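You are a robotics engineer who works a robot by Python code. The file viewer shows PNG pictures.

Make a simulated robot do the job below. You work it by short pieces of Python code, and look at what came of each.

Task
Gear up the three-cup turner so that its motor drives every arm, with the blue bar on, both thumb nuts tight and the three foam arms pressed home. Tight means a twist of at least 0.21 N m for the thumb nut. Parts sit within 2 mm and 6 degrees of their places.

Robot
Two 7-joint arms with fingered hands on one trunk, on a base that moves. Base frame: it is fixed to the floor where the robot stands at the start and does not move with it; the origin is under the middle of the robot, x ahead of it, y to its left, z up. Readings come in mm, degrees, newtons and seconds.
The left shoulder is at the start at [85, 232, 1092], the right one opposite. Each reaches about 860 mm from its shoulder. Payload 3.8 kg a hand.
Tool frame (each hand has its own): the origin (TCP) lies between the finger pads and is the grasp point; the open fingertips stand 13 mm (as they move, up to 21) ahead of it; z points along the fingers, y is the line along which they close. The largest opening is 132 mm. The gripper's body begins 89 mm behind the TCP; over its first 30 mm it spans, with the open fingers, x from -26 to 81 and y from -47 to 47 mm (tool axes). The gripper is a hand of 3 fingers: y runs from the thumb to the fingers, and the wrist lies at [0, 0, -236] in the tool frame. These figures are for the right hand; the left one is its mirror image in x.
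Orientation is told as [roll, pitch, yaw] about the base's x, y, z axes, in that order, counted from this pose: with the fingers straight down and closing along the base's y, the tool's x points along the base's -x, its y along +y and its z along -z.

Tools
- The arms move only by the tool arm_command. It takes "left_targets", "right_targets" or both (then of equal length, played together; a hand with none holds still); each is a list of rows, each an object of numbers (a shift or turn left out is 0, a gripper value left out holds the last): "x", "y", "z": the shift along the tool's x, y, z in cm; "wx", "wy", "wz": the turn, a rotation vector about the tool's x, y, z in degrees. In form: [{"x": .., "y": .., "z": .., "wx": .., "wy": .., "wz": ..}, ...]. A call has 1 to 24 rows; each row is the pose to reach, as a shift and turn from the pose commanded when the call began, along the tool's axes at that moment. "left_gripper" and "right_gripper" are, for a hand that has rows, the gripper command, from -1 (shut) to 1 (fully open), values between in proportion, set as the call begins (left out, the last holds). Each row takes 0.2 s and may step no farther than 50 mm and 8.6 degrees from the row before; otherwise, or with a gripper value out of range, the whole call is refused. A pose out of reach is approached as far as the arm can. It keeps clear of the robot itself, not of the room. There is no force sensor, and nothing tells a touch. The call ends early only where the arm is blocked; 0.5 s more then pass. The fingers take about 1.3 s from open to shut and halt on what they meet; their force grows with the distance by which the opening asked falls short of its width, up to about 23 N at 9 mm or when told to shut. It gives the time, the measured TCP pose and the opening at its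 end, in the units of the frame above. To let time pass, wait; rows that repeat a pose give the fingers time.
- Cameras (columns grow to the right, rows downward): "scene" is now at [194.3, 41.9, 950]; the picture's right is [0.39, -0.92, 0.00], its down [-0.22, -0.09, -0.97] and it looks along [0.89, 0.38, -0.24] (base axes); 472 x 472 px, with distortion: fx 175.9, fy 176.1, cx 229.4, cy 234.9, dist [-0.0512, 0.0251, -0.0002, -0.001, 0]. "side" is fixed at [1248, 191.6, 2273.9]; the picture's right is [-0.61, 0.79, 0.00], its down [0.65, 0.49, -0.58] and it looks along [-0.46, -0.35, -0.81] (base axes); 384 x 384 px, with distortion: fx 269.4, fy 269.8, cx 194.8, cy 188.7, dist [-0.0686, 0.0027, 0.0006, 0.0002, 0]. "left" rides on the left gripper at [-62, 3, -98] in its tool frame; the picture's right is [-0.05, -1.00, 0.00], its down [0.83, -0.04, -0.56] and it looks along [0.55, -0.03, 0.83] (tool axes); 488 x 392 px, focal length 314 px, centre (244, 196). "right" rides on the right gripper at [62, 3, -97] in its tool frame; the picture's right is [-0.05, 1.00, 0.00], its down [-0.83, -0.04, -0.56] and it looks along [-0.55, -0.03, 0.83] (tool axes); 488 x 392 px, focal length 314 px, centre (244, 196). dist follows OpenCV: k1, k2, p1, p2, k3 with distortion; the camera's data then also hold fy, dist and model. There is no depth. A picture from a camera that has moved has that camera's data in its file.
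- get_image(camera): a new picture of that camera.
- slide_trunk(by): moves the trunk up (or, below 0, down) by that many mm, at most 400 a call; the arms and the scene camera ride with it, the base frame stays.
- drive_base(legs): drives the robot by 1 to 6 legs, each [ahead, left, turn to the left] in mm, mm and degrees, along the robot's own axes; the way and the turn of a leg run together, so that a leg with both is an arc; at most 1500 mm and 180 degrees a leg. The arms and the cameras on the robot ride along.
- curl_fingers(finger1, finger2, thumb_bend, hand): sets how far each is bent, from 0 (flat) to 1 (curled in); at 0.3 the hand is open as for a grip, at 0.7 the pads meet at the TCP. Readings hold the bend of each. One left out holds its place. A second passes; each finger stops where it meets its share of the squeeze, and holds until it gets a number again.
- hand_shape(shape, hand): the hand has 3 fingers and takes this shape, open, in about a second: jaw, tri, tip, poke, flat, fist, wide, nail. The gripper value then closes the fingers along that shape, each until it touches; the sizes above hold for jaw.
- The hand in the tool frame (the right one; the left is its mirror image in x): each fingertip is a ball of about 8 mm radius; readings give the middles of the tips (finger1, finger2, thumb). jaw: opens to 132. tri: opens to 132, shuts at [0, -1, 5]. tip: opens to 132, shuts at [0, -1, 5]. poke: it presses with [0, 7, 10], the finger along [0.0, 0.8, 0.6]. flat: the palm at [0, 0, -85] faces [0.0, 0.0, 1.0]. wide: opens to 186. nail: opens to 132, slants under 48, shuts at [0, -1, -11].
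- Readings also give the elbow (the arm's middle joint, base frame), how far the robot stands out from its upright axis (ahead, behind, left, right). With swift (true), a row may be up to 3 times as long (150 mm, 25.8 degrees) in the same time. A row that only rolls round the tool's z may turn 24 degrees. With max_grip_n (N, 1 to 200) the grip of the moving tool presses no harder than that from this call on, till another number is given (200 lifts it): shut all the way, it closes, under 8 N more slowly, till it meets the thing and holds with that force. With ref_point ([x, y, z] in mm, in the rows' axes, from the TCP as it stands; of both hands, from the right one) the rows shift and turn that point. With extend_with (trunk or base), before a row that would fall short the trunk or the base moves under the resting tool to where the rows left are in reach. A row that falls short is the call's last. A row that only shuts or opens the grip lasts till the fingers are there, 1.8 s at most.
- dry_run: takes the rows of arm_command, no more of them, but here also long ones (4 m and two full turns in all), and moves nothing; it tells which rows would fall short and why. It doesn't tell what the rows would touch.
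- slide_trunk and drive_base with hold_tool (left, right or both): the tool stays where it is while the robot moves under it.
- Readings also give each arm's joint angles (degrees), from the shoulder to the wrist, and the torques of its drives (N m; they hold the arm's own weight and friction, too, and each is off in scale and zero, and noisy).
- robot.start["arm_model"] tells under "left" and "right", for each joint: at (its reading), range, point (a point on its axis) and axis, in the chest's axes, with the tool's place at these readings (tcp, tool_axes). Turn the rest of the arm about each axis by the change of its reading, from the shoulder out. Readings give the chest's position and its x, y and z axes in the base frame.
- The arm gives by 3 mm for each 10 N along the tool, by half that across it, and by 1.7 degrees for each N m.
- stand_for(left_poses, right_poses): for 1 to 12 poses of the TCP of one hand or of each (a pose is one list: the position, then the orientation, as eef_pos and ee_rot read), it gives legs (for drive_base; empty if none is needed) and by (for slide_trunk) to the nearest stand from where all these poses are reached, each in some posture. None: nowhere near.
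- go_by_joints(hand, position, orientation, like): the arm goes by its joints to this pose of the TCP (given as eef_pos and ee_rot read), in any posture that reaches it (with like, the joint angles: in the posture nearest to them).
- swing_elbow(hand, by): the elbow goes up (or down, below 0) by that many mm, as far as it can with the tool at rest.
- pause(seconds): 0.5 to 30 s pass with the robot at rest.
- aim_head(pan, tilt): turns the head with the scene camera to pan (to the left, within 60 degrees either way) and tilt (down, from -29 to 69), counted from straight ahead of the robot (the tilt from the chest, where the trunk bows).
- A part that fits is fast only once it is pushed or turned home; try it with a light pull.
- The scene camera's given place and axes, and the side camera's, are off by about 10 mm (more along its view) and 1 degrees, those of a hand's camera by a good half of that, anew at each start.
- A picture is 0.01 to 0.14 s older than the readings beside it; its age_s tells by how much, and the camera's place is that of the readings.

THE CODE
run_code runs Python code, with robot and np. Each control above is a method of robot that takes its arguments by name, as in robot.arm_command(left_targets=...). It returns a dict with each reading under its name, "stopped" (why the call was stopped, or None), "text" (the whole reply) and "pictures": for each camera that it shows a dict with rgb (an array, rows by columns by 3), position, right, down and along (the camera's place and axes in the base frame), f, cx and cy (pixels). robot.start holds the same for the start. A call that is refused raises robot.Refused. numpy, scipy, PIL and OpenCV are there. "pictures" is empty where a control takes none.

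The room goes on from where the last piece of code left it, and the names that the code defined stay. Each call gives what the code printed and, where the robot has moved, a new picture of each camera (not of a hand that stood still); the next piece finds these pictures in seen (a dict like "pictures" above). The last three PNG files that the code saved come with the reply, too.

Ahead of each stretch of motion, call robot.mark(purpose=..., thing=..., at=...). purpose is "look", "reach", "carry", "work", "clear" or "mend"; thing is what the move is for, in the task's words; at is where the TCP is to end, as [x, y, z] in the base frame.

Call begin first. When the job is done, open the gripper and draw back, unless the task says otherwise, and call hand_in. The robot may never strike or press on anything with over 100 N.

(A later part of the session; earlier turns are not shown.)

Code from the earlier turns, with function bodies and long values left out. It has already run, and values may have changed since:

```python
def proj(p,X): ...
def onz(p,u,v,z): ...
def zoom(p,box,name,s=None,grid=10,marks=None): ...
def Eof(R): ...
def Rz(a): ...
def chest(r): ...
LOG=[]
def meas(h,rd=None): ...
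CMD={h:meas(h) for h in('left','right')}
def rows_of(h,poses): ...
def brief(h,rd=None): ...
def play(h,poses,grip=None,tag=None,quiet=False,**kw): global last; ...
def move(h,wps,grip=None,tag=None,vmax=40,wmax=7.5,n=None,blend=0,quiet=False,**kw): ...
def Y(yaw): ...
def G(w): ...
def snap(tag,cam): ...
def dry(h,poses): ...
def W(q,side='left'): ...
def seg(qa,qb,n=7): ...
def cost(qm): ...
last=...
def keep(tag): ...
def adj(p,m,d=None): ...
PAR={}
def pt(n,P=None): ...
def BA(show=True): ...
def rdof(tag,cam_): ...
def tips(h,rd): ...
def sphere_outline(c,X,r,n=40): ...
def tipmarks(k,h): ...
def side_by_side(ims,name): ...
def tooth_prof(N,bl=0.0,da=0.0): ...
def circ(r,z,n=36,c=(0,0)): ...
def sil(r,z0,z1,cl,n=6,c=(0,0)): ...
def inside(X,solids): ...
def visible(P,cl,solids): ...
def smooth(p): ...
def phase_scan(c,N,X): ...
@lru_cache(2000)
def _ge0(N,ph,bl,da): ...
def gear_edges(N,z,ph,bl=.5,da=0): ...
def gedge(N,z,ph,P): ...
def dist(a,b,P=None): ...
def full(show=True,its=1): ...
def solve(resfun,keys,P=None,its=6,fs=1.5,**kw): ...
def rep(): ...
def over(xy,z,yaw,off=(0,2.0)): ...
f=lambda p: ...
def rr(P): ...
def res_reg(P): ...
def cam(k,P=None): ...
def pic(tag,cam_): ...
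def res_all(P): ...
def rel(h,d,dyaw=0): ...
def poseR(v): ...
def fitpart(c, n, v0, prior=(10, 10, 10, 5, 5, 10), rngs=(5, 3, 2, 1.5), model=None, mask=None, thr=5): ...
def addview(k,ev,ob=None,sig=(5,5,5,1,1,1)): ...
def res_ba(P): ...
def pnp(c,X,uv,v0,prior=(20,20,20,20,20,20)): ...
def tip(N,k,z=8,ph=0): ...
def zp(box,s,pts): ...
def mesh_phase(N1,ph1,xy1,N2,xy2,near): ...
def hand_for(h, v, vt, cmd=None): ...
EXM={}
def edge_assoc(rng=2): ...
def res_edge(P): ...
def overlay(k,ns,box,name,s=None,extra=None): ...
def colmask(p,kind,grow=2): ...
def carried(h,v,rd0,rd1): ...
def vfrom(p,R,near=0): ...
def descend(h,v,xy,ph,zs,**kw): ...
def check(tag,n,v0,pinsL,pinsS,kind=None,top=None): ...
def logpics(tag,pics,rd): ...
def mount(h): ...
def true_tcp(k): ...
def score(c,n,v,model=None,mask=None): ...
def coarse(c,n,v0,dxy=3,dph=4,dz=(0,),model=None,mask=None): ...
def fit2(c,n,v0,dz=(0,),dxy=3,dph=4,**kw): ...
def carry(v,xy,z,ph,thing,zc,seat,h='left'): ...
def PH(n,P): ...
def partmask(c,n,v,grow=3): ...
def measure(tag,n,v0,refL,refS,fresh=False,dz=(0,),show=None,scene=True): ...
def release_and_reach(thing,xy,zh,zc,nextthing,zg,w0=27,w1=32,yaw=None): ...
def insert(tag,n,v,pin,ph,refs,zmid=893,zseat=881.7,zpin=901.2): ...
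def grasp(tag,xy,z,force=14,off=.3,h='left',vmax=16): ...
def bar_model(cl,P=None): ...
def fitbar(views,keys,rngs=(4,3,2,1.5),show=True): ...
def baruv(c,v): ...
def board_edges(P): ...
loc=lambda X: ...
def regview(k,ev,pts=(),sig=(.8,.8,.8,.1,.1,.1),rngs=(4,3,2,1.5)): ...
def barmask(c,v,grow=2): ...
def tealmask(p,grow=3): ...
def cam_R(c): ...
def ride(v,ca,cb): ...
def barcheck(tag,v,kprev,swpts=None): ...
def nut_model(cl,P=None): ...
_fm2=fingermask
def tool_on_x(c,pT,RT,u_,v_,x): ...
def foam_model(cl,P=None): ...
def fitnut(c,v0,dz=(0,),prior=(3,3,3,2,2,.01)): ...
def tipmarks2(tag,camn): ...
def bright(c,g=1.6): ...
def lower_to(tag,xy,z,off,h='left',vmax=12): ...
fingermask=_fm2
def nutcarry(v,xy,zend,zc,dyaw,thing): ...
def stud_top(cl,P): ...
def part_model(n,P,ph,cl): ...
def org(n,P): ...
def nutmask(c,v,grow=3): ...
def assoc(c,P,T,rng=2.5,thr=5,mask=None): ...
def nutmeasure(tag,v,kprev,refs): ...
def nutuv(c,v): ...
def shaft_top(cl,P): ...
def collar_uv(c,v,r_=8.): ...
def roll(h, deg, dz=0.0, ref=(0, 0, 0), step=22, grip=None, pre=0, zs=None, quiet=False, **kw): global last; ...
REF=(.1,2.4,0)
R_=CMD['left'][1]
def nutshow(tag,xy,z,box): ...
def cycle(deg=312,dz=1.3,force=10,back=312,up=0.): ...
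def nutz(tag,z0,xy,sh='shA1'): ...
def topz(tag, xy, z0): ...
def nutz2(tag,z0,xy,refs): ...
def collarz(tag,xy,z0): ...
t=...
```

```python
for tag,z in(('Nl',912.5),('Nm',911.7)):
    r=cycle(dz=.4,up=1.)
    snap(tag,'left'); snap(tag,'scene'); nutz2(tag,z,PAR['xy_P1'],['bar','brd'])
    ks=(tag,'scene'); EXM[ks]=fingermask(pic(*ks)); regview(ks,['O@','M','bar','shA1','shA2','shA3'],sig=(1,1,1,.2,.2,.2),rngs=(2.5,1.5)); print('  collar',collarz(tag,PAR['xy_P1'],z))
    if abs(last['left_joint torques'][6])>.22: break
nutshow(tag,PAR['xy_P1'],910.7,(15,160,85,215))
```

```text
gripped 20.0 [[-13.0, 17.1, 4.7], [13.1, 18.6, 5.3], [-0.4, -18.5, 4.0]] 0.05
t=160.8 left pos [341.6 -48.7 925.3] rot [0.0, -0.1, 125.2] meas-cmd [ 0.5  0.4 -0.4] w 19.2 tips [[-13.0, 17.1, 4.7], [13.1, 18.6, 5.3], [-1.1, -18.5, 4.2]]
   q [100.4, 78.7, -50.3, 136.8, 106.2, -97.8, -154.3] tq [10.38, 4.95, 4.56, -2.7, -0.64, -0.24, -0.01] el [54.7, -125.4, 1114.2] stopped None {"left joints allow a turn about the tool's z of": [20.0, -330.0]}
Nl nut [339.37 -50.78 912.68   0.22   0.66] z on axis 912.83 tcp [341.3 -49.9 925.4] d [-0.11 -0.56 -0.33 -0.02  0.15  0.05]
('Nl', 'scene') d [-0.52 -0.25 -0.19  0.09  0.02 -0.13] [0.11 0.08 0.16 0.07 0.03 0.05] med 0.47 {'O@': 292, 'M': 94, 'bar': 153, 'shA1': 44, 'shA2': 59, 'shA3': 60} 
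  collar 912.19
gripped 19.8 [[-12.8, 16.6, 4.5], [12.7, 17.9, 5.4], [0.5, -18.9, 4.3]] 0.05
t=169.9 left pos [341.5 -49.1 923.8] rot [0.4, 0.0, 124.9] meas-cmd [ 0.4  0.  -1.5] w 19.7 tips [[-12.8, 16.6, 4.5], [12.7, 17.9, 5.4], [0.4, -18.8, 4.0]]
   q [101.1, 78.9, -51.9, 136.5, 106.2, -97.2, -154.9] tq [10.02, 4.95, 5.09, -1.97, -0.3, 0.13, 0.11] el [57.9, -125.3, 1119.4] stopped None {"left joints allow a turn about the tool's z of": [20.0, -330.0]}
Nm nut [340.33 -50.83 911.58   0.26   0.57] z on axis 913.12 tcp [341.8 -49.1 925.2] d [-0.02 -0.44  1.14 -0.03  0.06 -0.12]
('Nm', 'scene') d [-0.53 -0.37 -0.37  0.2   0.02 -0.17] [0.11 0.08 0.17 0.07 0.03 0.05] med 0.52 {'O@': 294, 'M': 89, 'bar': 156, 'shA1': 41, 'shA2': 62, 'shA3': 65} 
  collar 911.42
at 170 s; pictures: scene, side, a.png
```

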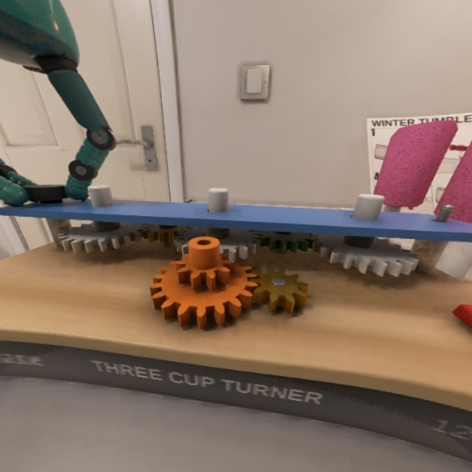

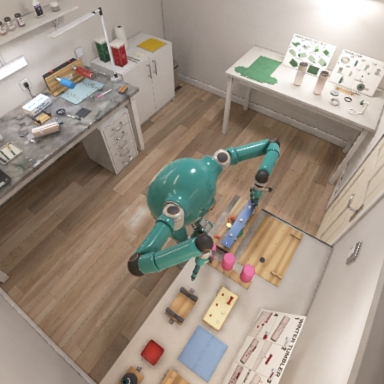

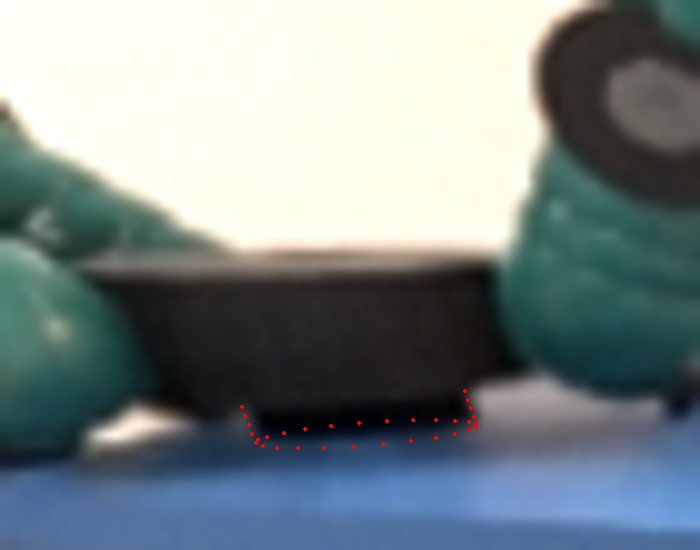

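```python
def tq7(): return last['left_joint torques'][6]
def regrip(force,back=312,up=1.,dz=0.):
    roll('left',-back,dz=dz,ref=REF,grip=G(30),pre=2,step=23,quiet=True,zs=lambda f:dz*f-up*np.minimum(1,np.minimum(f*5,(1-f)*5)))
    play('left',[CMD['left']]*4,grip=-1,max_grip_n=force,quiet=True); print('gripped',last['left_width'],last['left_fingertips'],tq7(),last['left_joint angles'][6])
def turn(parts,lim=.15,dz=0.):
    tot=0
    for d in parts:
        roll('left',d,dz=dz*d/312,ref=REF,step=22,quiet=True); tot+=d
        print(tot,'tq',last['left_joint torques'][4:],'yaw err',round(float((last['left_ee_rot'][2]-Eof(CMD['left'][1])[2]+180)%360-180),1),last['left_width'],last['left_fingertips'],last['stopped'])
        if tq7()<-lim or last['stopped']: break
    return tot
regrip(14)
tot=turn([130,60,60,62],dz=.3)
```

```text
gripped 19.0 [[-12.0, 18.4, 5.5], [11.5, 18.3, 4.5], [-0.6, -18.1, 4.3]] 0.14 154.6
130 tq [-0.08, -0.57, -0.02] yaw err -0.3 19.4 [[-12.0, 18.4, 5.5], [11.2, 16.4, 5.4], [-0.6, -18.1, 4.3]] None
190 tq [-0.49, -0.51, -0.04] yaw err -0.1 19.7 [[-12.0, 18.4, 5.5], [11.9, 18.0, 4.7], [-0.6, -18.1, 4.3]] None
250 tq [-0.9, -0.48, -0.19] yaw err 0.0 19.5 [[-12.0, 18.4, 5.5], [12.4, 17.0, 5.2], [-0.6, -18.1, 4.3]] None
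at 180 s; pictures: scene, left, side
```

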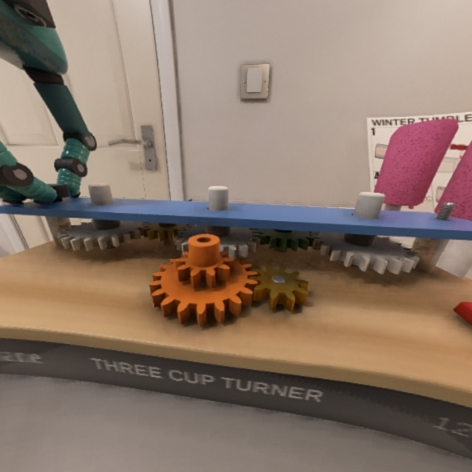

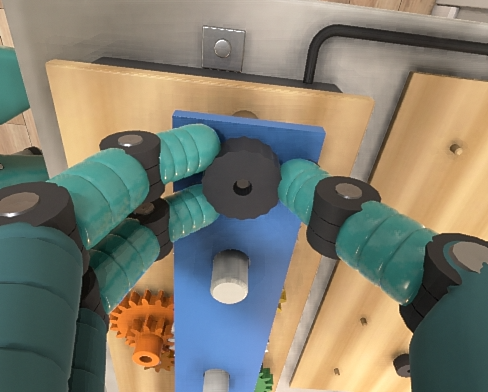

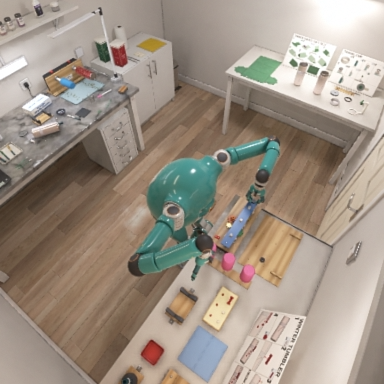

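```python
def knurl(tag,xy,z=910.8):
    import io,contextlib
    k=(tag,'left'); snap(*k); PAR['d_%s_left'%tag]=np.zeros(6); c=cam(k)
    with contextlib.redirect_stdout(io.StringIO()): v,_=fitnut(c,np.r_[xy,z,0,0,0],dz=(-1.5,0,1.5))
    R=poseR(v); t=np.radians(np.arange(0,360,1.5)); out=[]
    for zz in(14.9,4.15):
        Pp=np.c_[13.67*np.cos(t),13.67*np.sin(t),np.full(len(t),zz)]; T=np.c_[-np.sin(t),np.cos(t),0*t]; cl=R.T@(c['position']-v[:3]); tow=(Pp[:,:2]@cl[:2])/13.67/np.hypot(*cl[:2])
        q,nn,ok,g=assoc(c,Pp@R.T+v[:3],T@R.T,2.5,6,tealmask(c,2)); ok&=(tow<-.3) if zz>10 else (tow>.4)
        P2_=Pp*[1.01,1.01,1]; e=((q-proj(c,Pp@R.T+v[:3]))*nn).sum(1)/(((proj(c,P2_@R.T+v[:3])-proj(c,Pp@R.T+v[:3]))*nn).sum(1)/.1367); out.append((t[ok],e[ok]-e[ok].mean()))
    tt=np.concatenate([o[0] for o in out]); ee=np.concatenate([o[1] for o in out])
    N=max(range(14,24),key=lambda n:abs((ee*np.exp(1j*n*tt)).mean())); a=(ee*np.exp(1j*KN*tt)).mean()
    ph=np.degrees(np.angle(a))/KN; print(tag,'best N',N,'amp',round(2*abs(a),2),'knurl phase',round(ph%(360/KN),1),'hand yaw',last['left_ee_rot'][2]); return ph
KN=18
knurl('Nn',PAR['xy_P1'])
r=play('left',[CMD['left']],grip=-1,max_grip_n=19,quiet=True); print(tq7(),last['left_fingertips'])
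for i in range(3):
    turn([12]); knurl('No%d'%i,PAR['xy_P1'])
    if tq7()<-.33: break
```

```text
Nn best N 18 amp 0.25 knurl phase 8.2 hand yaw -173.0
-0.08 [[-12.0, 18.4, 5.5], [12.4, 17.0, 5.2], [-0.4, -17.9, 3.2]]
12 tq [-0.62, -0.27, -0.07] yaw err 0.3 19.6 [[-12.0, 18.4, 5.5], [12.4, 17.0, 5.2], [-0.4, -17.9, 3.2]] None
No0 best N 18 amp 0.24 knurl phase 15.9 hand yaw 175.3
12 tq [-0.28, -0.47, -0.26] yaw err 0.4 19.6 [[-12.0, 18.4, 5.5], [12.4, 17.0, 5.2], [0.0, -16.5, 3.7]] None
No1 best N 18 amp 0.2 knurl phase 10.0 hand yaw 163.4
12 tq [-1.56, -1.23, -0.23] yaw err 0.4 19.0 [[-11.4, 19.1, 5.6], [12.1, 14.5, 3.2], [0.0, -16.5, 3.7]] None
No2 best N 18 amp 0.25 knurl phase 10.2 hand yaw 151.4
at 183 s; pictures: scene, left, side
```

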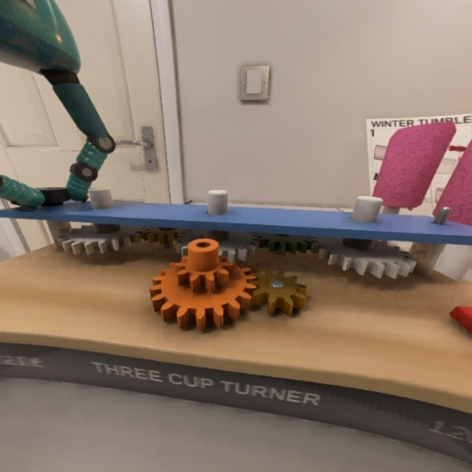

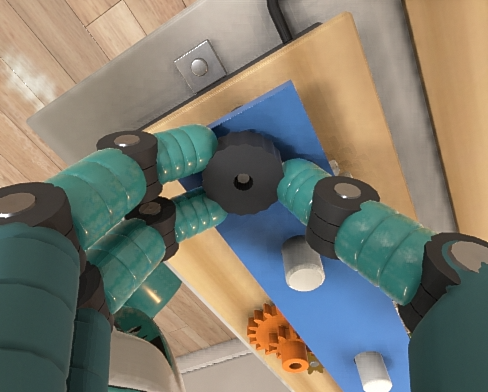

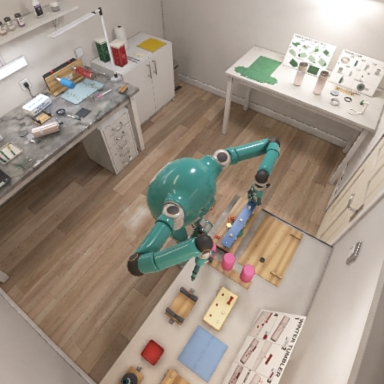

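```python
k=('No2','left'); nutz2('No2',910.8,PAR['xy_P1'],['bar','brd','O@','shA1'])
roll('left',-50,dz=-.9,ref=REF,grip=G(30),pre=2,step=23,quiet=True); print('open',last['left_joint torques'])
snap('Np','left'); v=nutz2('Np',910.8,PAR['xy_P1'],['bar','brd','O@','shA1']); pt_,Rt=true_tcp(('Np','left')); print('nut in tool',(Rt.T@(v[:3]-pt_)).round(2))
knurl('Np1',PAR['xy_P1'])
```

```text
No2 nut [339.89 -50.51 909.34   0.54  -0.1 ] z on axis 909.78 tcp [343.4 -49.9 923.2] d [-0.04 -0.64 -3.1   0.08 -0.5  -0.12]
open [10.41, 4.6, 4.68, -1.97, -0.2, -0.03, 0.01]
Np nut [339.15 -50.69 910.22  -0.45  -0.05] z on axis 910.29 tcp [338.1 -47.5 925.4] d [-0.19  1.47 -1.48 -0.08 -0.12  0.05]
nut in tool [-0.14  3.3  15.18]
Np1 best N 18 amp 0.27 knurl phase 11.7 hand yaw -159.0
at 185 s; pictures: scene, left, side
```

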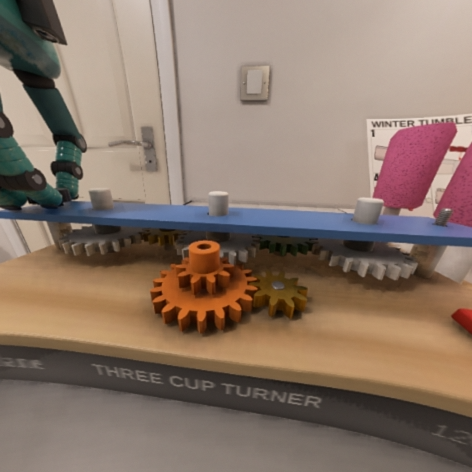

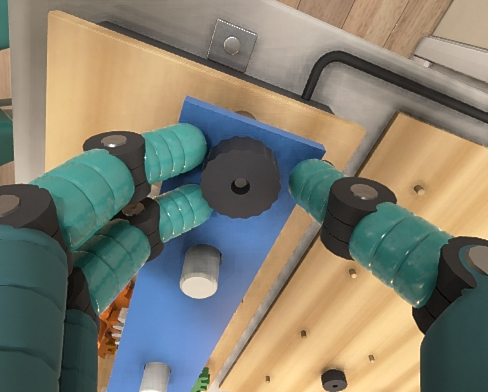

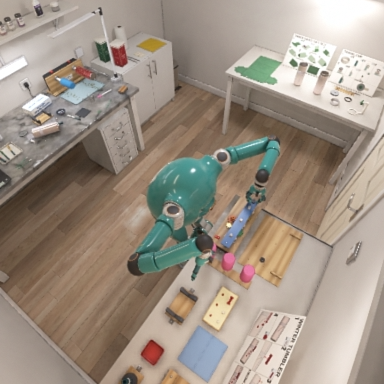

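```python
p,R_=CMD['left']; t=(p+R_@np.array([0,.9,.5]),R_)
r=play('left',[t]*5,grip=-1,max_grip_n=200)
knurl('Nq',PAR['xy_P1'])
for i in range(4):
    turn([6],lim=9); knurl('Nr%d'%i,PAR['xy_P1'])
    if tq7()<-.36: break
```

```text
t=187.4 left pos [338.1 -47.8 924.7] rot [-0.2, -0.2, -159.1] meas-cmd [-0.5  1.4 -0.7] w 21.1 tips [[-12.2, 18.9, 5.2], [11.8, 17.9, 4.2], [0.1, -17.6, 3.0]]
   q [104.0, 80.7, -56.2, 137.0, 106.1, -94.5, -80.0] tq [10.04, 3.23, 5.23, -1.76, 0.42, 0.57, 0.05] el [56.4, -138.8, 1132.5] stopped None {"left joints allow a turn about the tool's z of": [90.0, -250.0]}
Nq best N 18 amp 0.28 knurl phase 11.5 hand yaw -159.1
6 tq [0.64, 0.61, -0.15] yaw err 0.5 20.7 [[-11.6, 16.8, 4.8], [11.8, 17.9, 4.2], [0.1, -17.6, 3.0]] None
Nr0 best N 18 amp 0.26 knurl phase 10.7 hand yaw -164.5
6 tq [0.72, 0.47, -0.19] yaw err 0.4 20.7 [[-11.6, 16.8, 4.8], [11.8, 17.9, 4.2], [0.1, -17.6, 3.0]] None
Nr1 best N 18 amp 0.26 knurl phase 5.7 hand yaw -170.6
6 tq [0.49, 0.46, -0.29] yaw err 0.5 20.7 [[-11.6, 16.8, 4.8], [11.8, 17.9, 4.2], [0.1, -17.6, 3.0]] None
Nr2 best N 18 amp 0.23 knurl phase 20.0 hand yaw -176.5
6 tq [0.54, 0.07, -0.22] yaw err 0.5 20.7 [[-11.6, 16.8, 4.8], [11.8, 17.9, 4.2], [0.1, -17.6, 3.0]] None
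Nr3 best N 18 amp 0.24 knurl phase 15.5 hand yaw 177.5
at 190 s; pictures: scene, left, side
```

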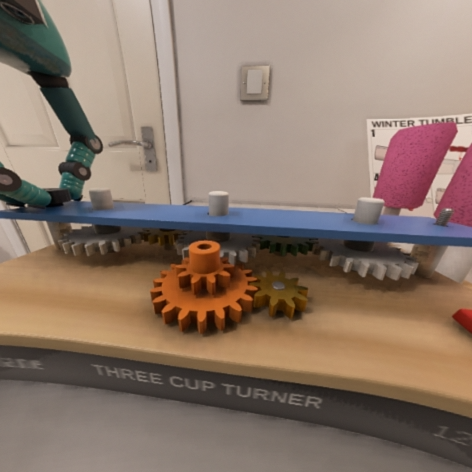

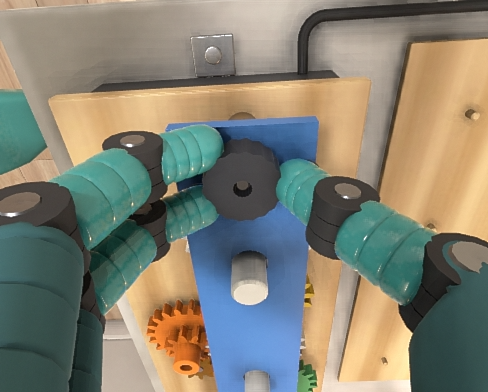

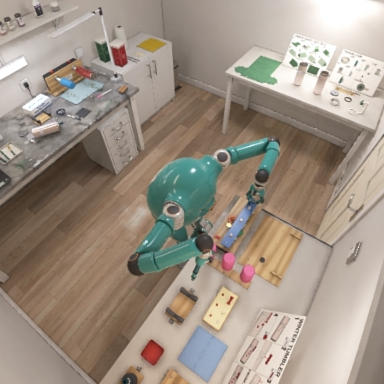

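```python
for i in range(2):
    turn([7],lim=9); knurl('Ns%d'%i,PAR['xy_P1'])
    if tq7()<-.33: break
```

```text
7 tq [0.35, -0.1, -0.21] yaw err 0.5 20.6 [[-11.6, 16.8, 4.8], [11.6, 16.8, 4.2], [0.1, -17.6, 3.0]] None
Ns0 best N 18 amp 0.24 knurl phase 13.8 hand yaw 170.5
7 tq [-0.06, -0.68, -0.17] yaw err 0.6 19.8 [[-11.4, 17.9, 5.0], [11.8, 15.6, 4.3], [0.1, -17.6, 3.0]] None
Ns1 best N 18 amp 0.29 knurl phase 13.8 hand yaw 163.6
at 192 s; pictures: scene, left, side
```

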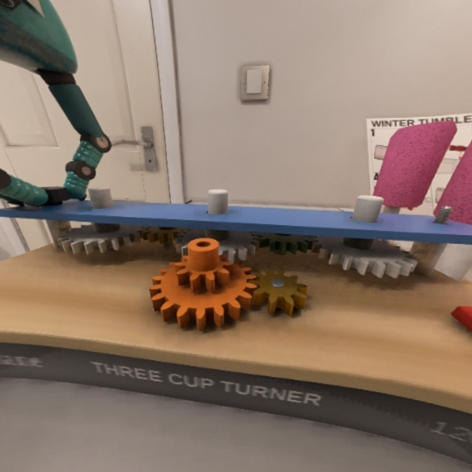

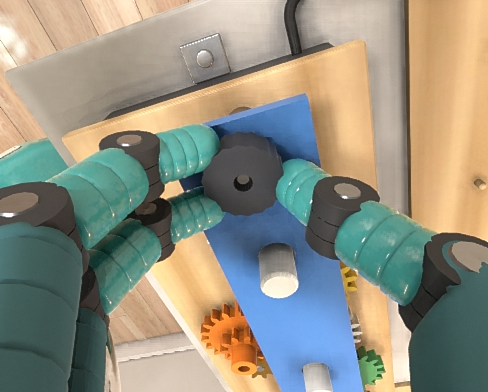

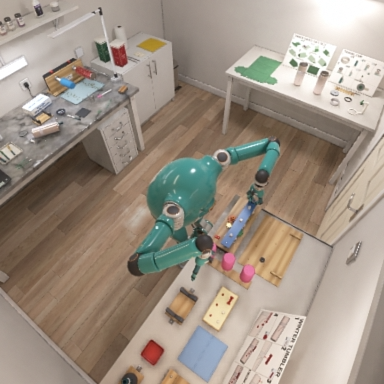

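```python
free=[l['rd']['left_joint torques'][6] for l in LOG if l['cam']=='left' and l['tag'][0]!='N']; print('baseline',np.mean(free).round(3),np.std(free).round(3),len(free))
r=release_and_reach('first thumb nut',PAR['xy_N2'],868,968,'second thumb nut',840,w0=30,w1=40,yaw=-110)
snap('Ma','left'); k=('Ma','left')
fingermask=tealmask; addview(k,['N2'],sig=(1,1,1,.05,.05,.05)); fingermask=_fm2
print(true_tcp(k)[0])
```

```text
baseline 0.045 0.047 40
[[340.0, -49.0, 943.0], [348.0, -42.0, 965.0], [367.0, -25.0, 968.0], [387.0, -7.0, 968.0], [408.0, 12.0, 968.0], [429.0, 30.0, 968.0], [450.0, 49.0, 968.0], [470.0, 67.0, 968.0], [491.0, 86.0, 968.0], [512.0, 105.0, 968.0], [532.0, 123.0, 968.0], [553.0, 142.0, 968.0], [574.0, 160.0, 968.0], [586.0, 171.0, 953.0], [587.0, 172.0, 921.0], [587.0, 172.0, 886.0], [587.0, 172.0, 868.0]]
t=196.7 left pos [587.3 172.4 868.1] rot [-0.1, -0.2, -109.9] meas-cmd [0.2 0.2 0.1] w 39.4 tips [[-12.2, 27.6, 4.9], [11.5, 27.3, 5.4], [0.0, -29.4, 3.8]]
   q [118.2, 22.8, -74.3, 62.1, 91.6, -91.6, -48.4] tq [17.54, 4.26, 4.91, -1.12, -0.15, 0.16, -0.09] el [341.0, 6.3, 1093.9] stopped None {"left joints allow a turn about the tool's z of": [120.0, -220.0]}
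('Ma', 'left') d [-1.45  0.23 -0.67  0.    0.01  0.  ] med 0.52 142
[586.15839212 171.98503563 867.65217489]
at 197 s; pictures: scene, left, side
```

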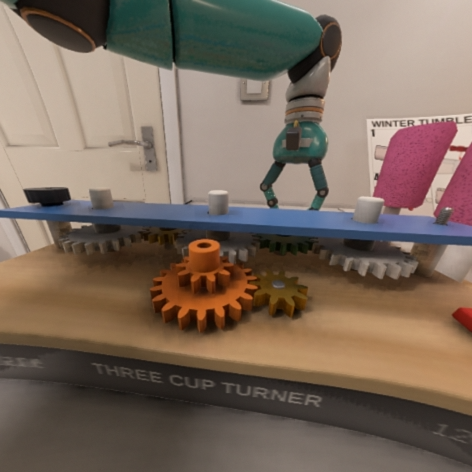

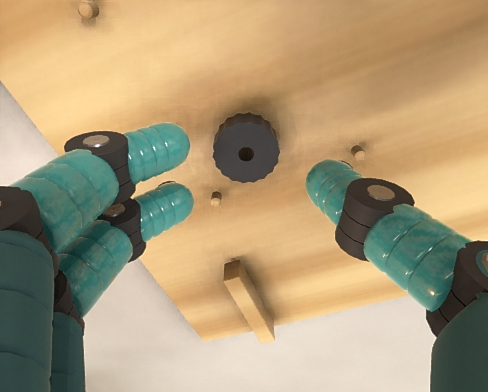

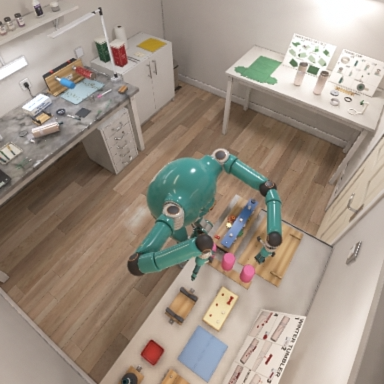

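```python
c=cam(k); pt_,Rt=true_tcp(k)
for u_,v_ in[(216,201),(361,155)]: print((Rt.T@(onz(c,u_,v_,832)-np.r_[PAR['xy_N2'],826])).round(1))
r=lower_to('Ma',PAR['xy_N2'],839.5,2.0)
snap('Mb','left'); k=('Mb','left'); PAR['d_Mb_left']=np.zeros(6)
v,uv=fitnut(cam(k),np.r_[PAR['xy_N2'],826,0,0,0],dz=(-1,0,1)); pt_,Rt=true_tcp(k); nt=Rt.T@(v[:3]-pt_); print('nut in tool',nt.round(2))
if abs(nt[2]-13.8)<1.6 and np.hypot(nt[0],nt[1]-2)<2:
    p,R_=CMD['left']; t=(p+R_@(nt-[0,2.2,13.7]),R_)
    r=play('left',[t]*7,grip=-1,max_grip_n=6)
    snap('Mc','left'); k=('Mc','left'); PAR['d_Mc_left']=np.zeros(6)
    v,uv=fitnut(cam(k),np.r_[PAR['xy_N2'],826,0,0,0],dz=(-1,0,1)); pt_,Rt=true_tcp(k); print('nut in tool',(Rt.T@(v[:3]-pt_)).round(2))
```

```text
[30.3 12.8 -6.1]
[  2.5 -51.5  -5.9]
shift [ -0.7   0.8 -28.1]
t=197.9 left pos [586.8 172.7 841.6] rot [-0.1, -0.2, -109.9] meas-cmd [ 0.4 -0.3  1.7] w 39.4 tips [[-12.2, 27.6, 4.9], [11.5, 27.3, 5.4], [0.0, -29.4, 3.8]]
   q [117.1, 22.7, -76.9, 62.3, 91.7, -88.6, -48.6] tq [17.49, 4.98, 4.83, -0.66, -0.16, 0.15, 0.08] el [340.0, 4.2, 1084.7] stopped None {"left joints allow a turn about the tool's z of": [120.0, -220.0]}
nut pose [588.06 171.94 825.65  -0.44  -0.14  -0.  ] sd [0.06 0.09 0.11 0.22 0.24 0.01] n 138 med 0.31
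nut in tool [-0.11  3.02 14.82]
t=199.5 left pos [587.3 172.1 840.6] rot [0.0, -0.1, -109.9] meas-cmd [ 0.2 -0.5  1.9] w 21.0 tips [[-11.6, 19.4, 5.6], [12.2, 18.7, 4.8], [-0.4, -17.7, 3.9]]
   q [117.0, 22.6, -76.9, 62.2, 91.6, -88.4, -48.4] tq [16.47, 4.68, 3.68, -0.94, -0.13, -0.08, 0.04] el [339.7, 5.1, 1084.1] stopped None {"left joints allow a turn about the tool's z of": [120.0, -220.0]}
nut pose [587.85 170.81 826.46  -0.32   0.78  -0.  ] sd [0.07 0.14 0.17 0.3  0.32 0.01] n 96 med 0.31
nut in tool [-0.92  2.38 13.85]
at 200 s; pictures: scene, left, side
```

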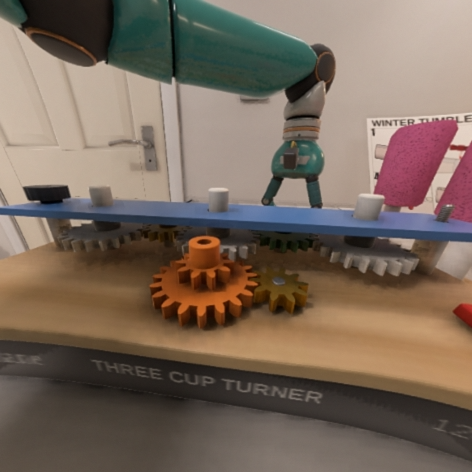

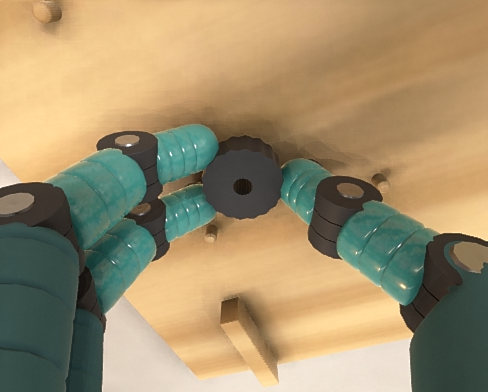

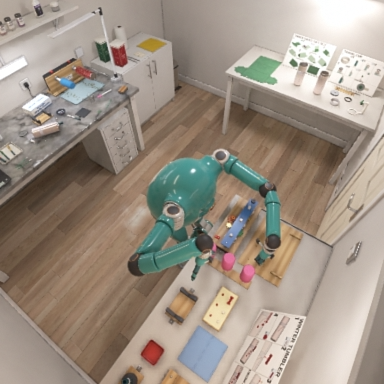

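```python
vprev=v; kprev=('Mc','left')
r=nutcarry(v,PAR['xy_P2'],933,950,156,'second thumb nut')
snap('Md','left'); snap('Md','scene')
v,uv=nutmeasure('Md',vprev,kprev,['bar','shA3','brd']); print(PAR['xy_P2'])
a=overlay(('Md','left'),['bar','shA3','brd','stP2'],(100,0,488,300),'a.png',2,extra=uv)
b=zoom(bright(pic('Md','scene'),1.4),(412,165,472,230),'a.png',12,grid=0,marks=np.r_[collar_uv(cam(('Md','scene')),v,7.2),proj(cam(('Md','scene')),stud_top(cam(('Md','scene'))['position']-org('P2',PAR),PAR)[0]+org('P2',PAR))])
side_by_side([a,b],'a.png')
```

```text
every row is in reach [(172, 842), (172, 851), (172, 865), (172, 882), (170, 900), (164, 918), (155, 935), (143, 949), (129, 958), (113, 962), (96, 962), (78, 962), (60, 962), (43, 962), (26, 962), (10, 962), (-3, 962), (-15, 962), (-24, 962), (-30, 960), (-32, 956), (-32, 951), (-32, 947), (-32, 945)]
t=204.7 left pos [659.9 -31.4 945.2] rot [0.1, 0.0, 46.2] meas-cmd [-0.7  0.9 -0.1] w 20.3 tips [[-11.6, 19.4, 5.6], [12.2, 18.5, 4.3], [-0.4, -17.7, 3.9]]
   q [135.9, 23.6, -78.3, 96.4, 108.9, -85.8, 144.6] tq [15.27, 6.08, 5.8, -2.9, -0.06, 0.1, -0.01] el [362.3, -17.3, 1197.0] stopped None {"left joints allow a turn about the tool's z of": [320.0, -50.0]}
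nut pose [659.01 -29.89 930.49  -0.56  -0.84   0.  ] sd [0.08 0.13 0.17 0.34 0.27 0.01] n 92 med 0.23
('Md', 'left') d [-0.39  1.21 -0.9  -0.43  0.21  0.04] [0.18 0.17 0.18 0.06 0.07 0.04] med 0.33 {'bar': 40, 'shA3': 3, 'brd': 100} 
nut [658.28 -29.49 930.04  -0.99  -0.63   0.04]
tcp [659.4 -31.6 944.3] nut in tool [-0.87  2.36 14.28]
('Md', 'scene') d [-0.38 -0.43 -0.19  0.17  0.05 -0.04] [0.11 0.08 0.17 0.07 0.03 0.05] med 0.48 {'O@': 288, 'M': 88, 'bar': 161, 'shA1': 60, 'shA2': 60, 'shA3': 45, 'stP1': 0, 'stP2': 0} 
[660.61373622 -30.4006268 ]
at 205 s; pictures: scene, left, side, a.png
```

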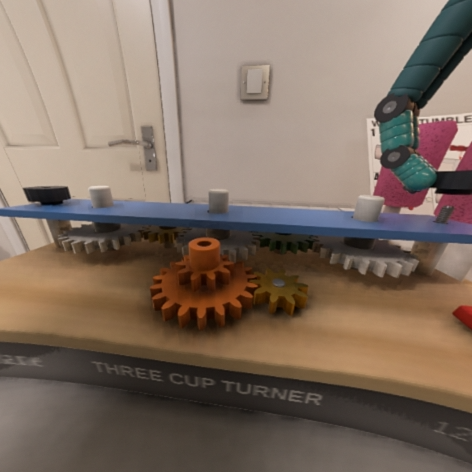

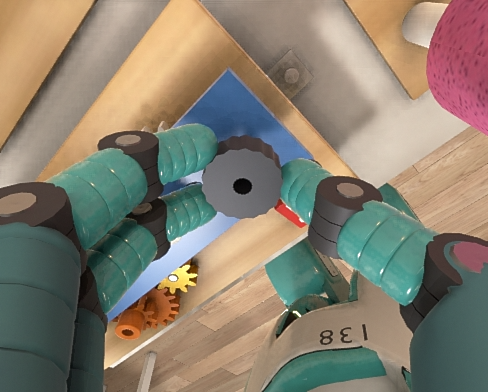

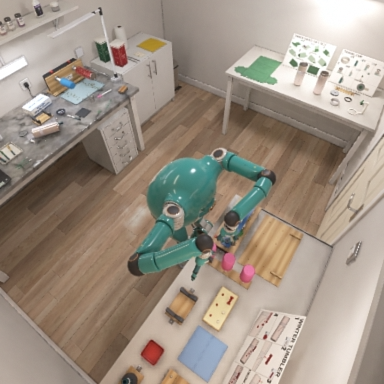

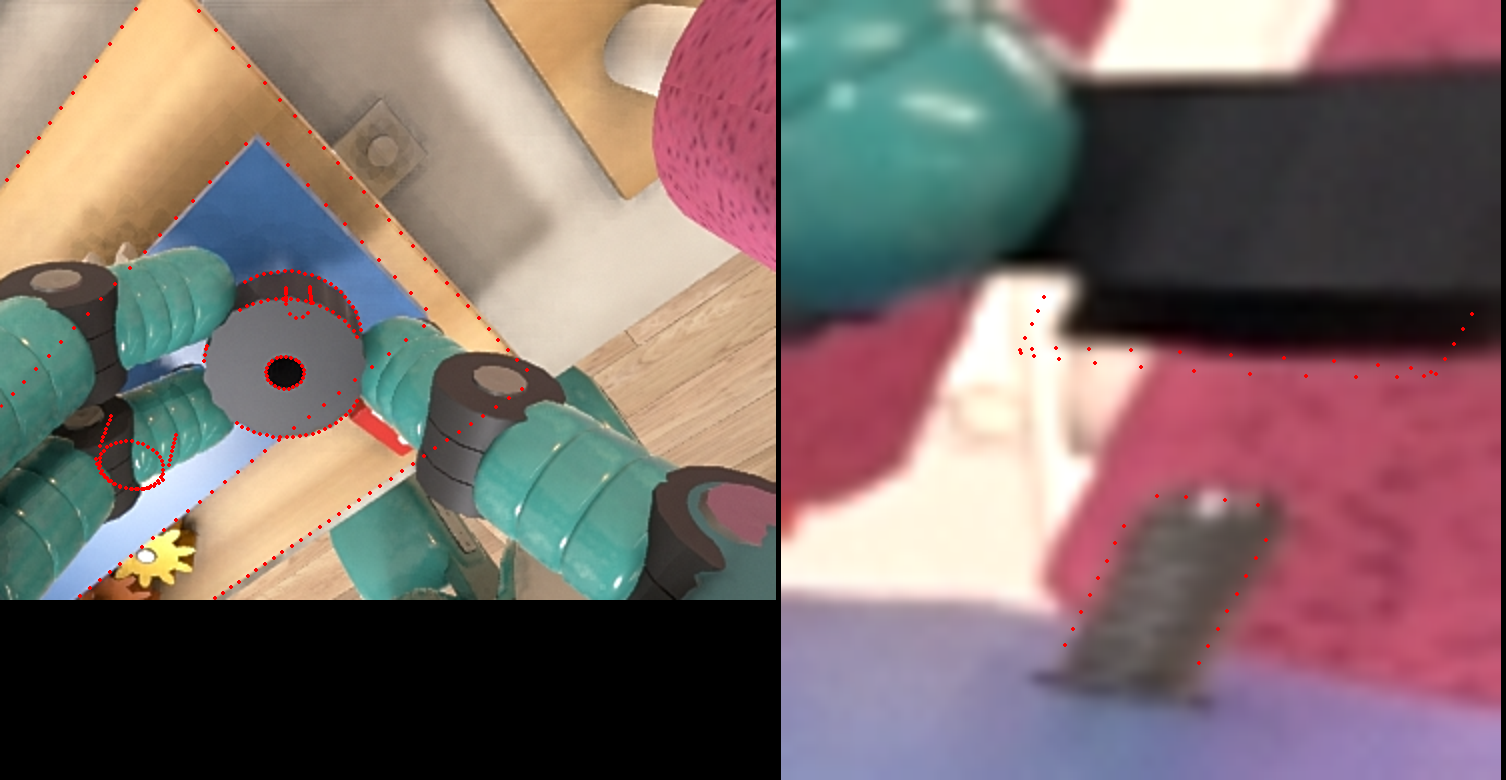

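```python
vN=np.r_[659.2,-29.85,930.8,-.3,-.4,0]
r=descend('left',vN,PAR['xy_P2'],0,[928,925,922.5,920])
snap('Me','left'); snap('Me','scene')
v,uv=nutmeasure('Me',v,('Md','left'),['bar','brd'])
zoom(bright(pic('Me','scene'),1.4),(412,175,472,230),'a.png',12,grid=0,marks=np.r_[collar_uv(cam(('Me','scene')),np.r_[PAR['xy_P2'],920],7.2),proj(cam(('Me','scene')),stud_top(cam(('Me','scene'))['position']-org('P2',PAR),PAR)[0]+org('P2',PAR))])
```

```text
t=205.9 left pos [661.4 -32.2 935.1] rot [0.5, 0.0, 46.1] meas-cmd [-0.7  0.8  0.6] w 20.3 tips [[-11.6, 19.4, 5.6], [12.2, 18.5, 4.3], [-0.4, -17.7, 3.9]]
   q [135.3, 22.8, -79.1, 96.7, 107.8, -85.1, 145.2] tq [13.87, 4.64, 5.31, -2.66, -0.16, 0.19, 0.09] el [364.5, -16.2, 1191.1] stopped None {"left joints allow a turn about the tool's z of": [320.0, -50.0]}
nut pose [661.67 -30.13 921.2   -0.2   -0.64  -0.  ] sd [0.09 0.13 0.17 0.36 0.27 0.01] n 90 med 0.24
('Me', 'left') d [-0.6   0.78 -2.63 -0.61  0.27 -0.07] [0.19 0.17 0.18 0.07 0.07 0.04] med 0.34 {'bar': 33, 'brd': 86} 
nut [660.53 -30.41 919.18  -0.81  -0.37  -0.06]
tcp [661.6 -32.7 933.3] nut in tool [-1.04  2.32 14.07]
('Me', 'scene') d [-0.4  -0.54 -0.17  0.18  0.02 -0.05] [0.11 0.08 0.17 0.07 0.03 0.05] med 0.46 {'O@': 291, 'M': 88, 'bar': 166, 'shA1': 60, 'shA2': 60, 'shA3': 54, 'stP1': 0, 'stP2': 0}
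at 206 s; pictures: scene, left, side, a.png
```

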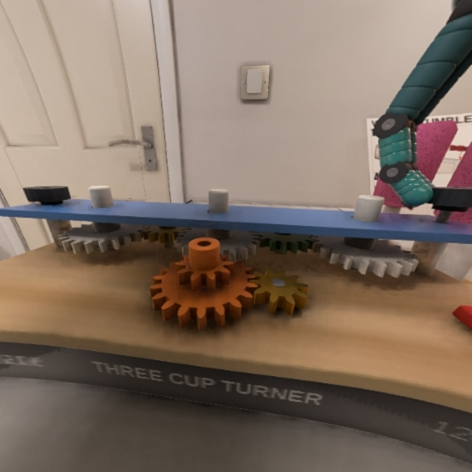

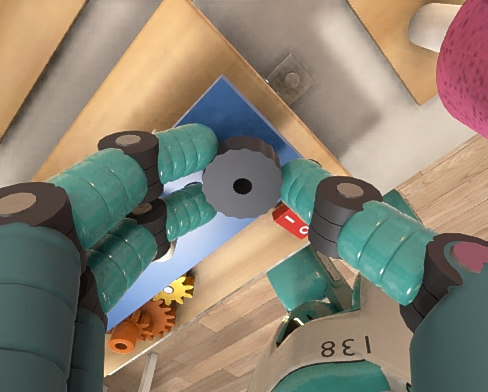

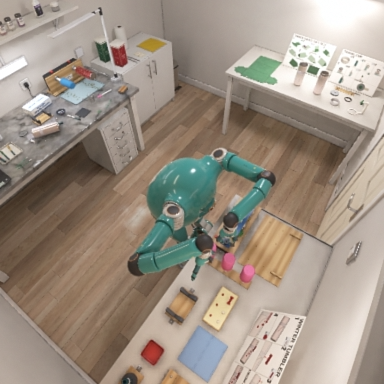

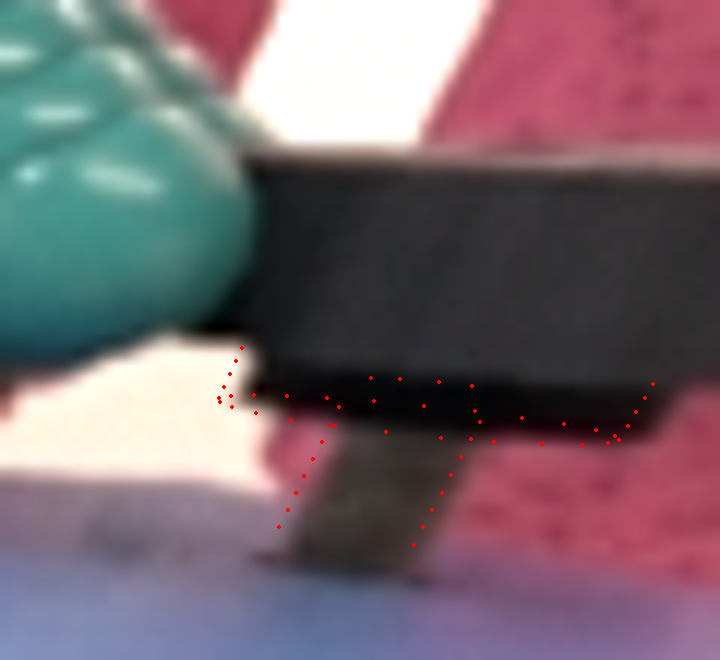

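```python
p,R_=CMD['left']
r=play('left',[(p+[-.3,.25,-d],R_) for d in(2,4,5.9)])
robot.mark(purpose='work',thing='second thumb nut',at=[660.6,-30.4,926.])
REF=(-.5,2.4,0)
r=roll('left',302,dz=.9,ref=REF,step=23)
def scenez(tag,xy,z):
    snap(tag,'scene'); ks=(tag,'scene'); EXM[ks]=fingermask(pic(*ks))
    import io,contextlib
    with contextlib.redirect_stdout(io.StringIO()): regview(ks,['O@','M','bar','shA1','shA2','shA3'],sig=(1,1,1,.2,.2,.2),rngs=(2.5,1.5))
    print('  collar',collarz(tag,xy,z))
scenez('Mf',PAR['xy_P2'],914.2); snap('Mf','left'); v=nutz2('Mf',914.2,PAR['xy_P2'],['bar','brd']); pt_,Rt=true_tcp(('Mf','left')); print('nut in tool',(Rt.T@(v[:3]-pt_)).round(2))
nutshow('Mf',PAR['xy_P2'],914.85,(405,175,472,230))
```

```text
t=207.2 left pos [662.6 -32.3 929.5] rot [0.5, 0.0, 46.1] meas-cmd [0.8 0.4 0.9] w 19.7 tips [[-11.6, 19.4, 5.6], [12.2, 18.5, 4.3], [-0.4, -17.7, 3.9]]
   q [134.8, 22.7, -79.5, 96.9, 107.2, -84.7, 145.3] tq [14.38, 5.86, 5.36, -2.37, -0.24, -0.03, 0.04] el [365.2, -13.6, 1186.4] stopped None {"left joints allow a turn about the tool's z of": [320.0, -50.0]}
t=210.6 left pos [663.3 -29.9 927.6] rot [0.2, -0.5, 103.8] meas-cmd [ 0.5  0.7 -0.1] w 18.6 tips [[-11.9, 17.9, 5.0], [12.2, 18.5, 4.3], [0.0, -17.9, 5.0]]
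   q [122.0, 18.2, -64.6, 96.3, 95.0, -100.0, -154.4] tq [13.64, 5.26, 4.25, -1.48, -0.69, -0.54, -0.01] el [367.4, 1.2, 1112.8] stopped None {"left joints allow a turn about the tool's z of": [10.0, -330.0]}
  collar 913.76
Mf nut [659.7  -30.76 914.43   0.21   0.47] z on axis 914.08 tcp [662.  -30.6 928. ] d [ 0.07 -0.54 -0.33  0.04  0.12  0.05]
nut in tool [-0.24  2.25 13.63]
at 211 s; pictures: scene, left, side, a.png
```

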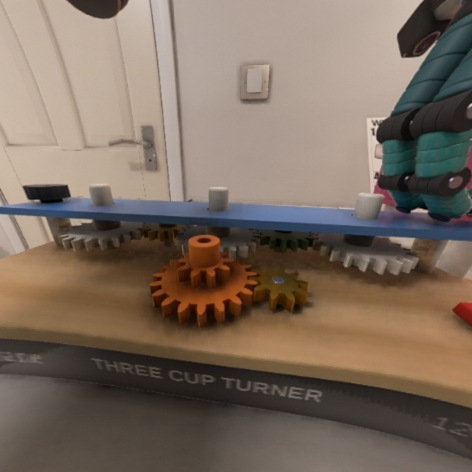

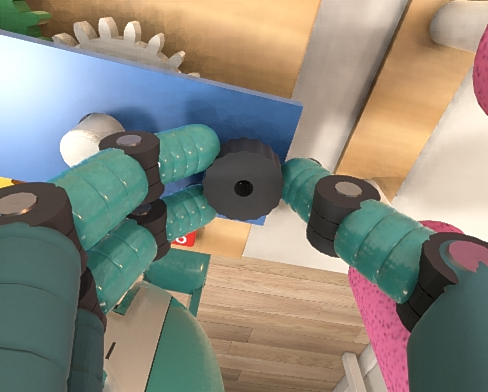

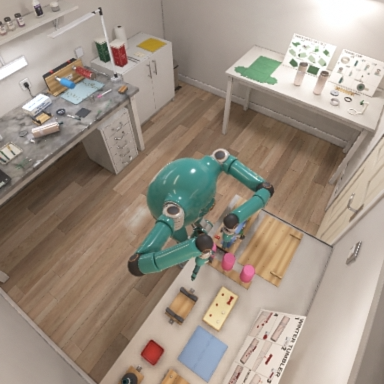

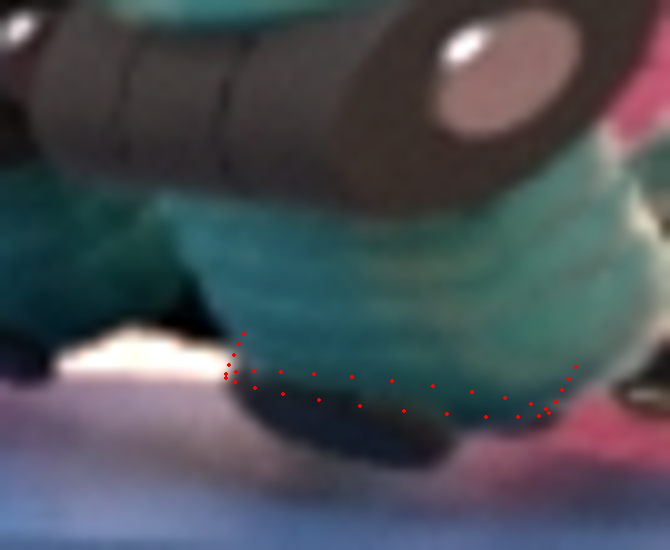

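```python
REF=(-.1,2.4,0)
for tag,z,dz in(('Mg',913.3,.8),('Mh',912.5,.8),('Mi',911.7,.7)):
    r=cycle(deg=315,back=315 if tag!='Mg' else 312,dz=dz,up=1. if tag=='Mi' else 0)
    snap(tag,'left'); v=nutz2(tag,z,PAR['xy_P2'],['bar','brd']); pt_,Rt=true_tcp((tag,'left')); print('nut in tool',(Rt.T@(v[:3]-pt_)).round(2))
    if tq7()<-.15 or last['stopped']: break
```

```text
gripped 21.6 [[-11.9, 17.7, 5.2], [12.1, 16.4, 5.0], [0.2, -19.1, 3.8]] 0.06
t=220.3 left pos [663.1 -31.4 926.6] rot [0.5, -0.2, 100.9] meas-cmd [ 0.2 -0.7 -0.3] w 20.5 tips [[-11.9, 17.7, 5.2], [12.1, 16.4, 5.0], [0.2, -19.1, 3.8]]
   q [121.0, 17.7, -64.0, 96.2, 94.3, -100.7, -157.4] tq [14.98, 5.49, 5.7, -2.2, -0.86, -0.35, 0.03] el [375.0, 3.7, 1107.5] stopped None {"left joints allow a turn about the tool's z of": [10.0, -360.0]}
Mg nut [660.2  -28.72 915.07   0.26   0.6 ] z on axis 915.66 tcp [662.1 -29.3 928.1] d [ 0.66  0.89  1.89 -0.03  0.58 -0.07]
nut in tool [-0.82  1.48 13.08]
gripped 19.2 [[-11.9, 18.3, 4.5], [12.1, 16.5, 4.8], [-0.6, -19.5, 3.3]] 0.07
t=229.8 left pos [661.7 -30.2 926.7] rot [0.4, -0.3, 100.9] meas-cmd [-1.2  0.5  0.6] w 20.3 tips [[-12.2, 17.4, 5.7], [12.1, 16.5, 4.8], [-0.6, -19.5, 3.3]]
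   q [121.5, 17.9, -64.2, 96.2, 94.7, -100.5, -157.2] tq [14.65, 5.2, 5.12, -1.83, -0.67, -0.14, -0.04] el [371.8, 0.5, 1109.3] stopped None {"left joints allow a turn about the tool's z of": [10.0, -360.0]}
Mh nut [660.51 -30.46 913.21   0.74   0.6 ] z on axis 913.04 tcp [662.  -30.6 926.5] d [ 1.13 -0.5   0.14  0.05  0.68 -0.12]
nut in tool [-0.28  1.18 13.36]
gripped 19.8 [[-11.9, 18.3, 3.7], [11.6, 17.3, 4.6], [-0.3, -18.3, 3.8]] 0.05
t=238.8 left pos [663.6 -31.3 925.4] rot [0.4, -0.3, 100.8] meas-cmd [ 0.8 -0.6  0. ] w 20.5 tips [[-11.9, 18.3, 3.7], [11.6, 17.3, 4.6], [-0.4, -18.5, 4.3]]
   q [122.0, 18.0, -64.4, 96.3, 95.0, -100.3, -157.2] tq [16.22, 5.3, 6.51, -1.34, -0.74, -0.36, -0.07] el [373.3, 0.8, 1108.2] stopped None {"left joints allow a turn about the tool's z of": [10.0, -360.0]}
Mi nut [660.27 -29.48 913.32   0.51   1.03] z on axis 912.81 tcp [662.7 -30.4 926.8] d [ 0.49  0.64  1.29 -0.04  0.79 -0.05]
nut in tool [-1.25  1.92 13.54]
at 239 s; pictures: scene, left, side
```

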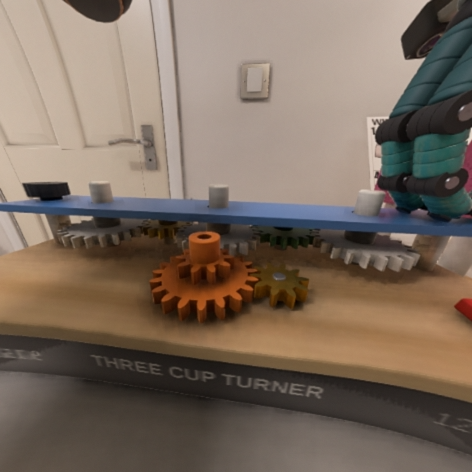

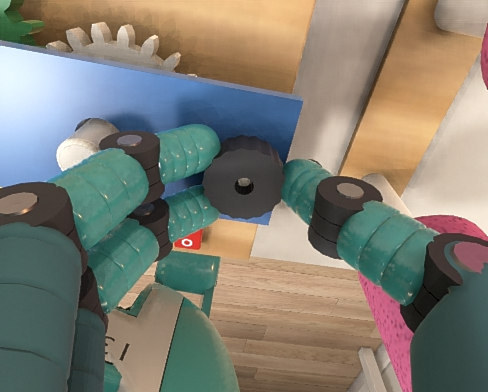

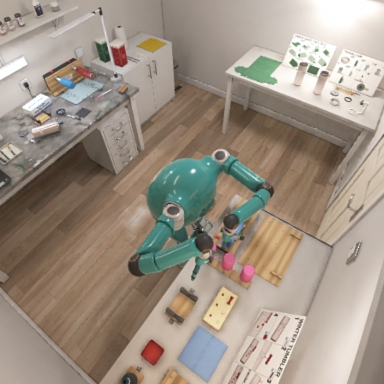

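```python
regrip(200,back=315,dz=-.15)
tot=turn([140,40,30,30,25,25,20],lim=.13,dz=0)
knurl('Mj',PAR['xy_P2'])
```

```text
gripped 18.6 [[-12.2, 17.4, 4.4], [12.7, 17.5, 5.0], [0.0, -17.9, 4.1]] 0.04 155.3
140 tq [0.08, -0.72, -0.01] yaw err 0.1 19.0 [[-12.0, 18.2, 4.5], [12.7, 17.5, 5.0], [-0.3, -16.8, 4.3]] None
180 tq [-0.19, -1.12, 0.0] yaw err -0.3 19.3 [[-12.0, 18.2, 4.5], [12.7, 17.5, 5.0], [-0.3, -16.8, 4.3]] None
210 tq [-0.07, -0.99, -0.08] yaw err -0.2 19.3 [[-12.0, 18.2, 4.5], [12.7, 17.5, 5.0], [-0.3, -16.8, 4.3]] None
240 tq [-0.5, -0.35, -0.04] yaw err -0.0 19.3 [[-12.0, 18.2, 4.5], [12.7, 17.5, 5.0], [-0.3, -16.8, 4.3]] None
265 tq [-0.32, -0.62, -0.27] yaw err 0.5 19.3 [[-12.0, 18.2, 4.5], [12.7, 17.5, 5.0], [-0.3, -16.8, 4.3]] None
Mj best N 18 amp 0.28 knurl phase 8.2 hand yaw 151.5
at 251 s; pictures: scene, left, side
```

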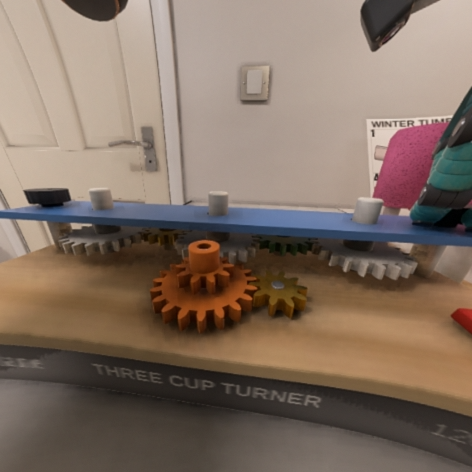

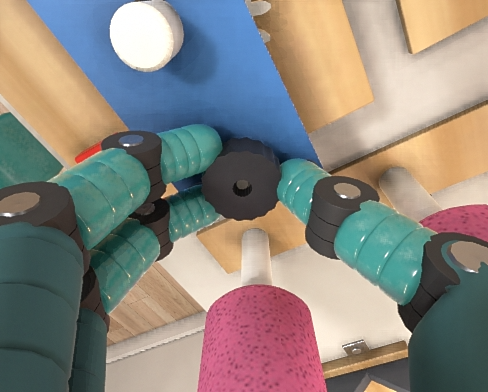

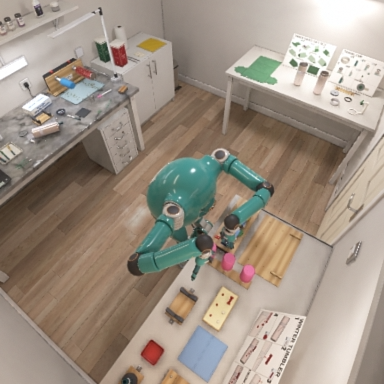

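```python
prev=8.2
for i in range(4):
    turn([7],lim=9); ph_=knurl('Mk%d'%i,PAR['xy_P2'])%20; d_=(prev-ph_+10)%20-10; prev=ph_; print('   nut turned',round(d_,1))
    if tq7()<-.38 or d_<1.5: break
```

```text
7 tq [-0.39, -0.93, -0.19] yaw err 0.1 18.8 [[-12.0, 18.2, 4.5], [11.6, 15.2, 3.5], [-0.3, -16.8, 4.3]] None
Mk0 best N 18 amp 0.2 knurl phase 8.0 hand yaw 144.1
   nut turned 0.2
at 252 s; pictures: scene, left, side
```

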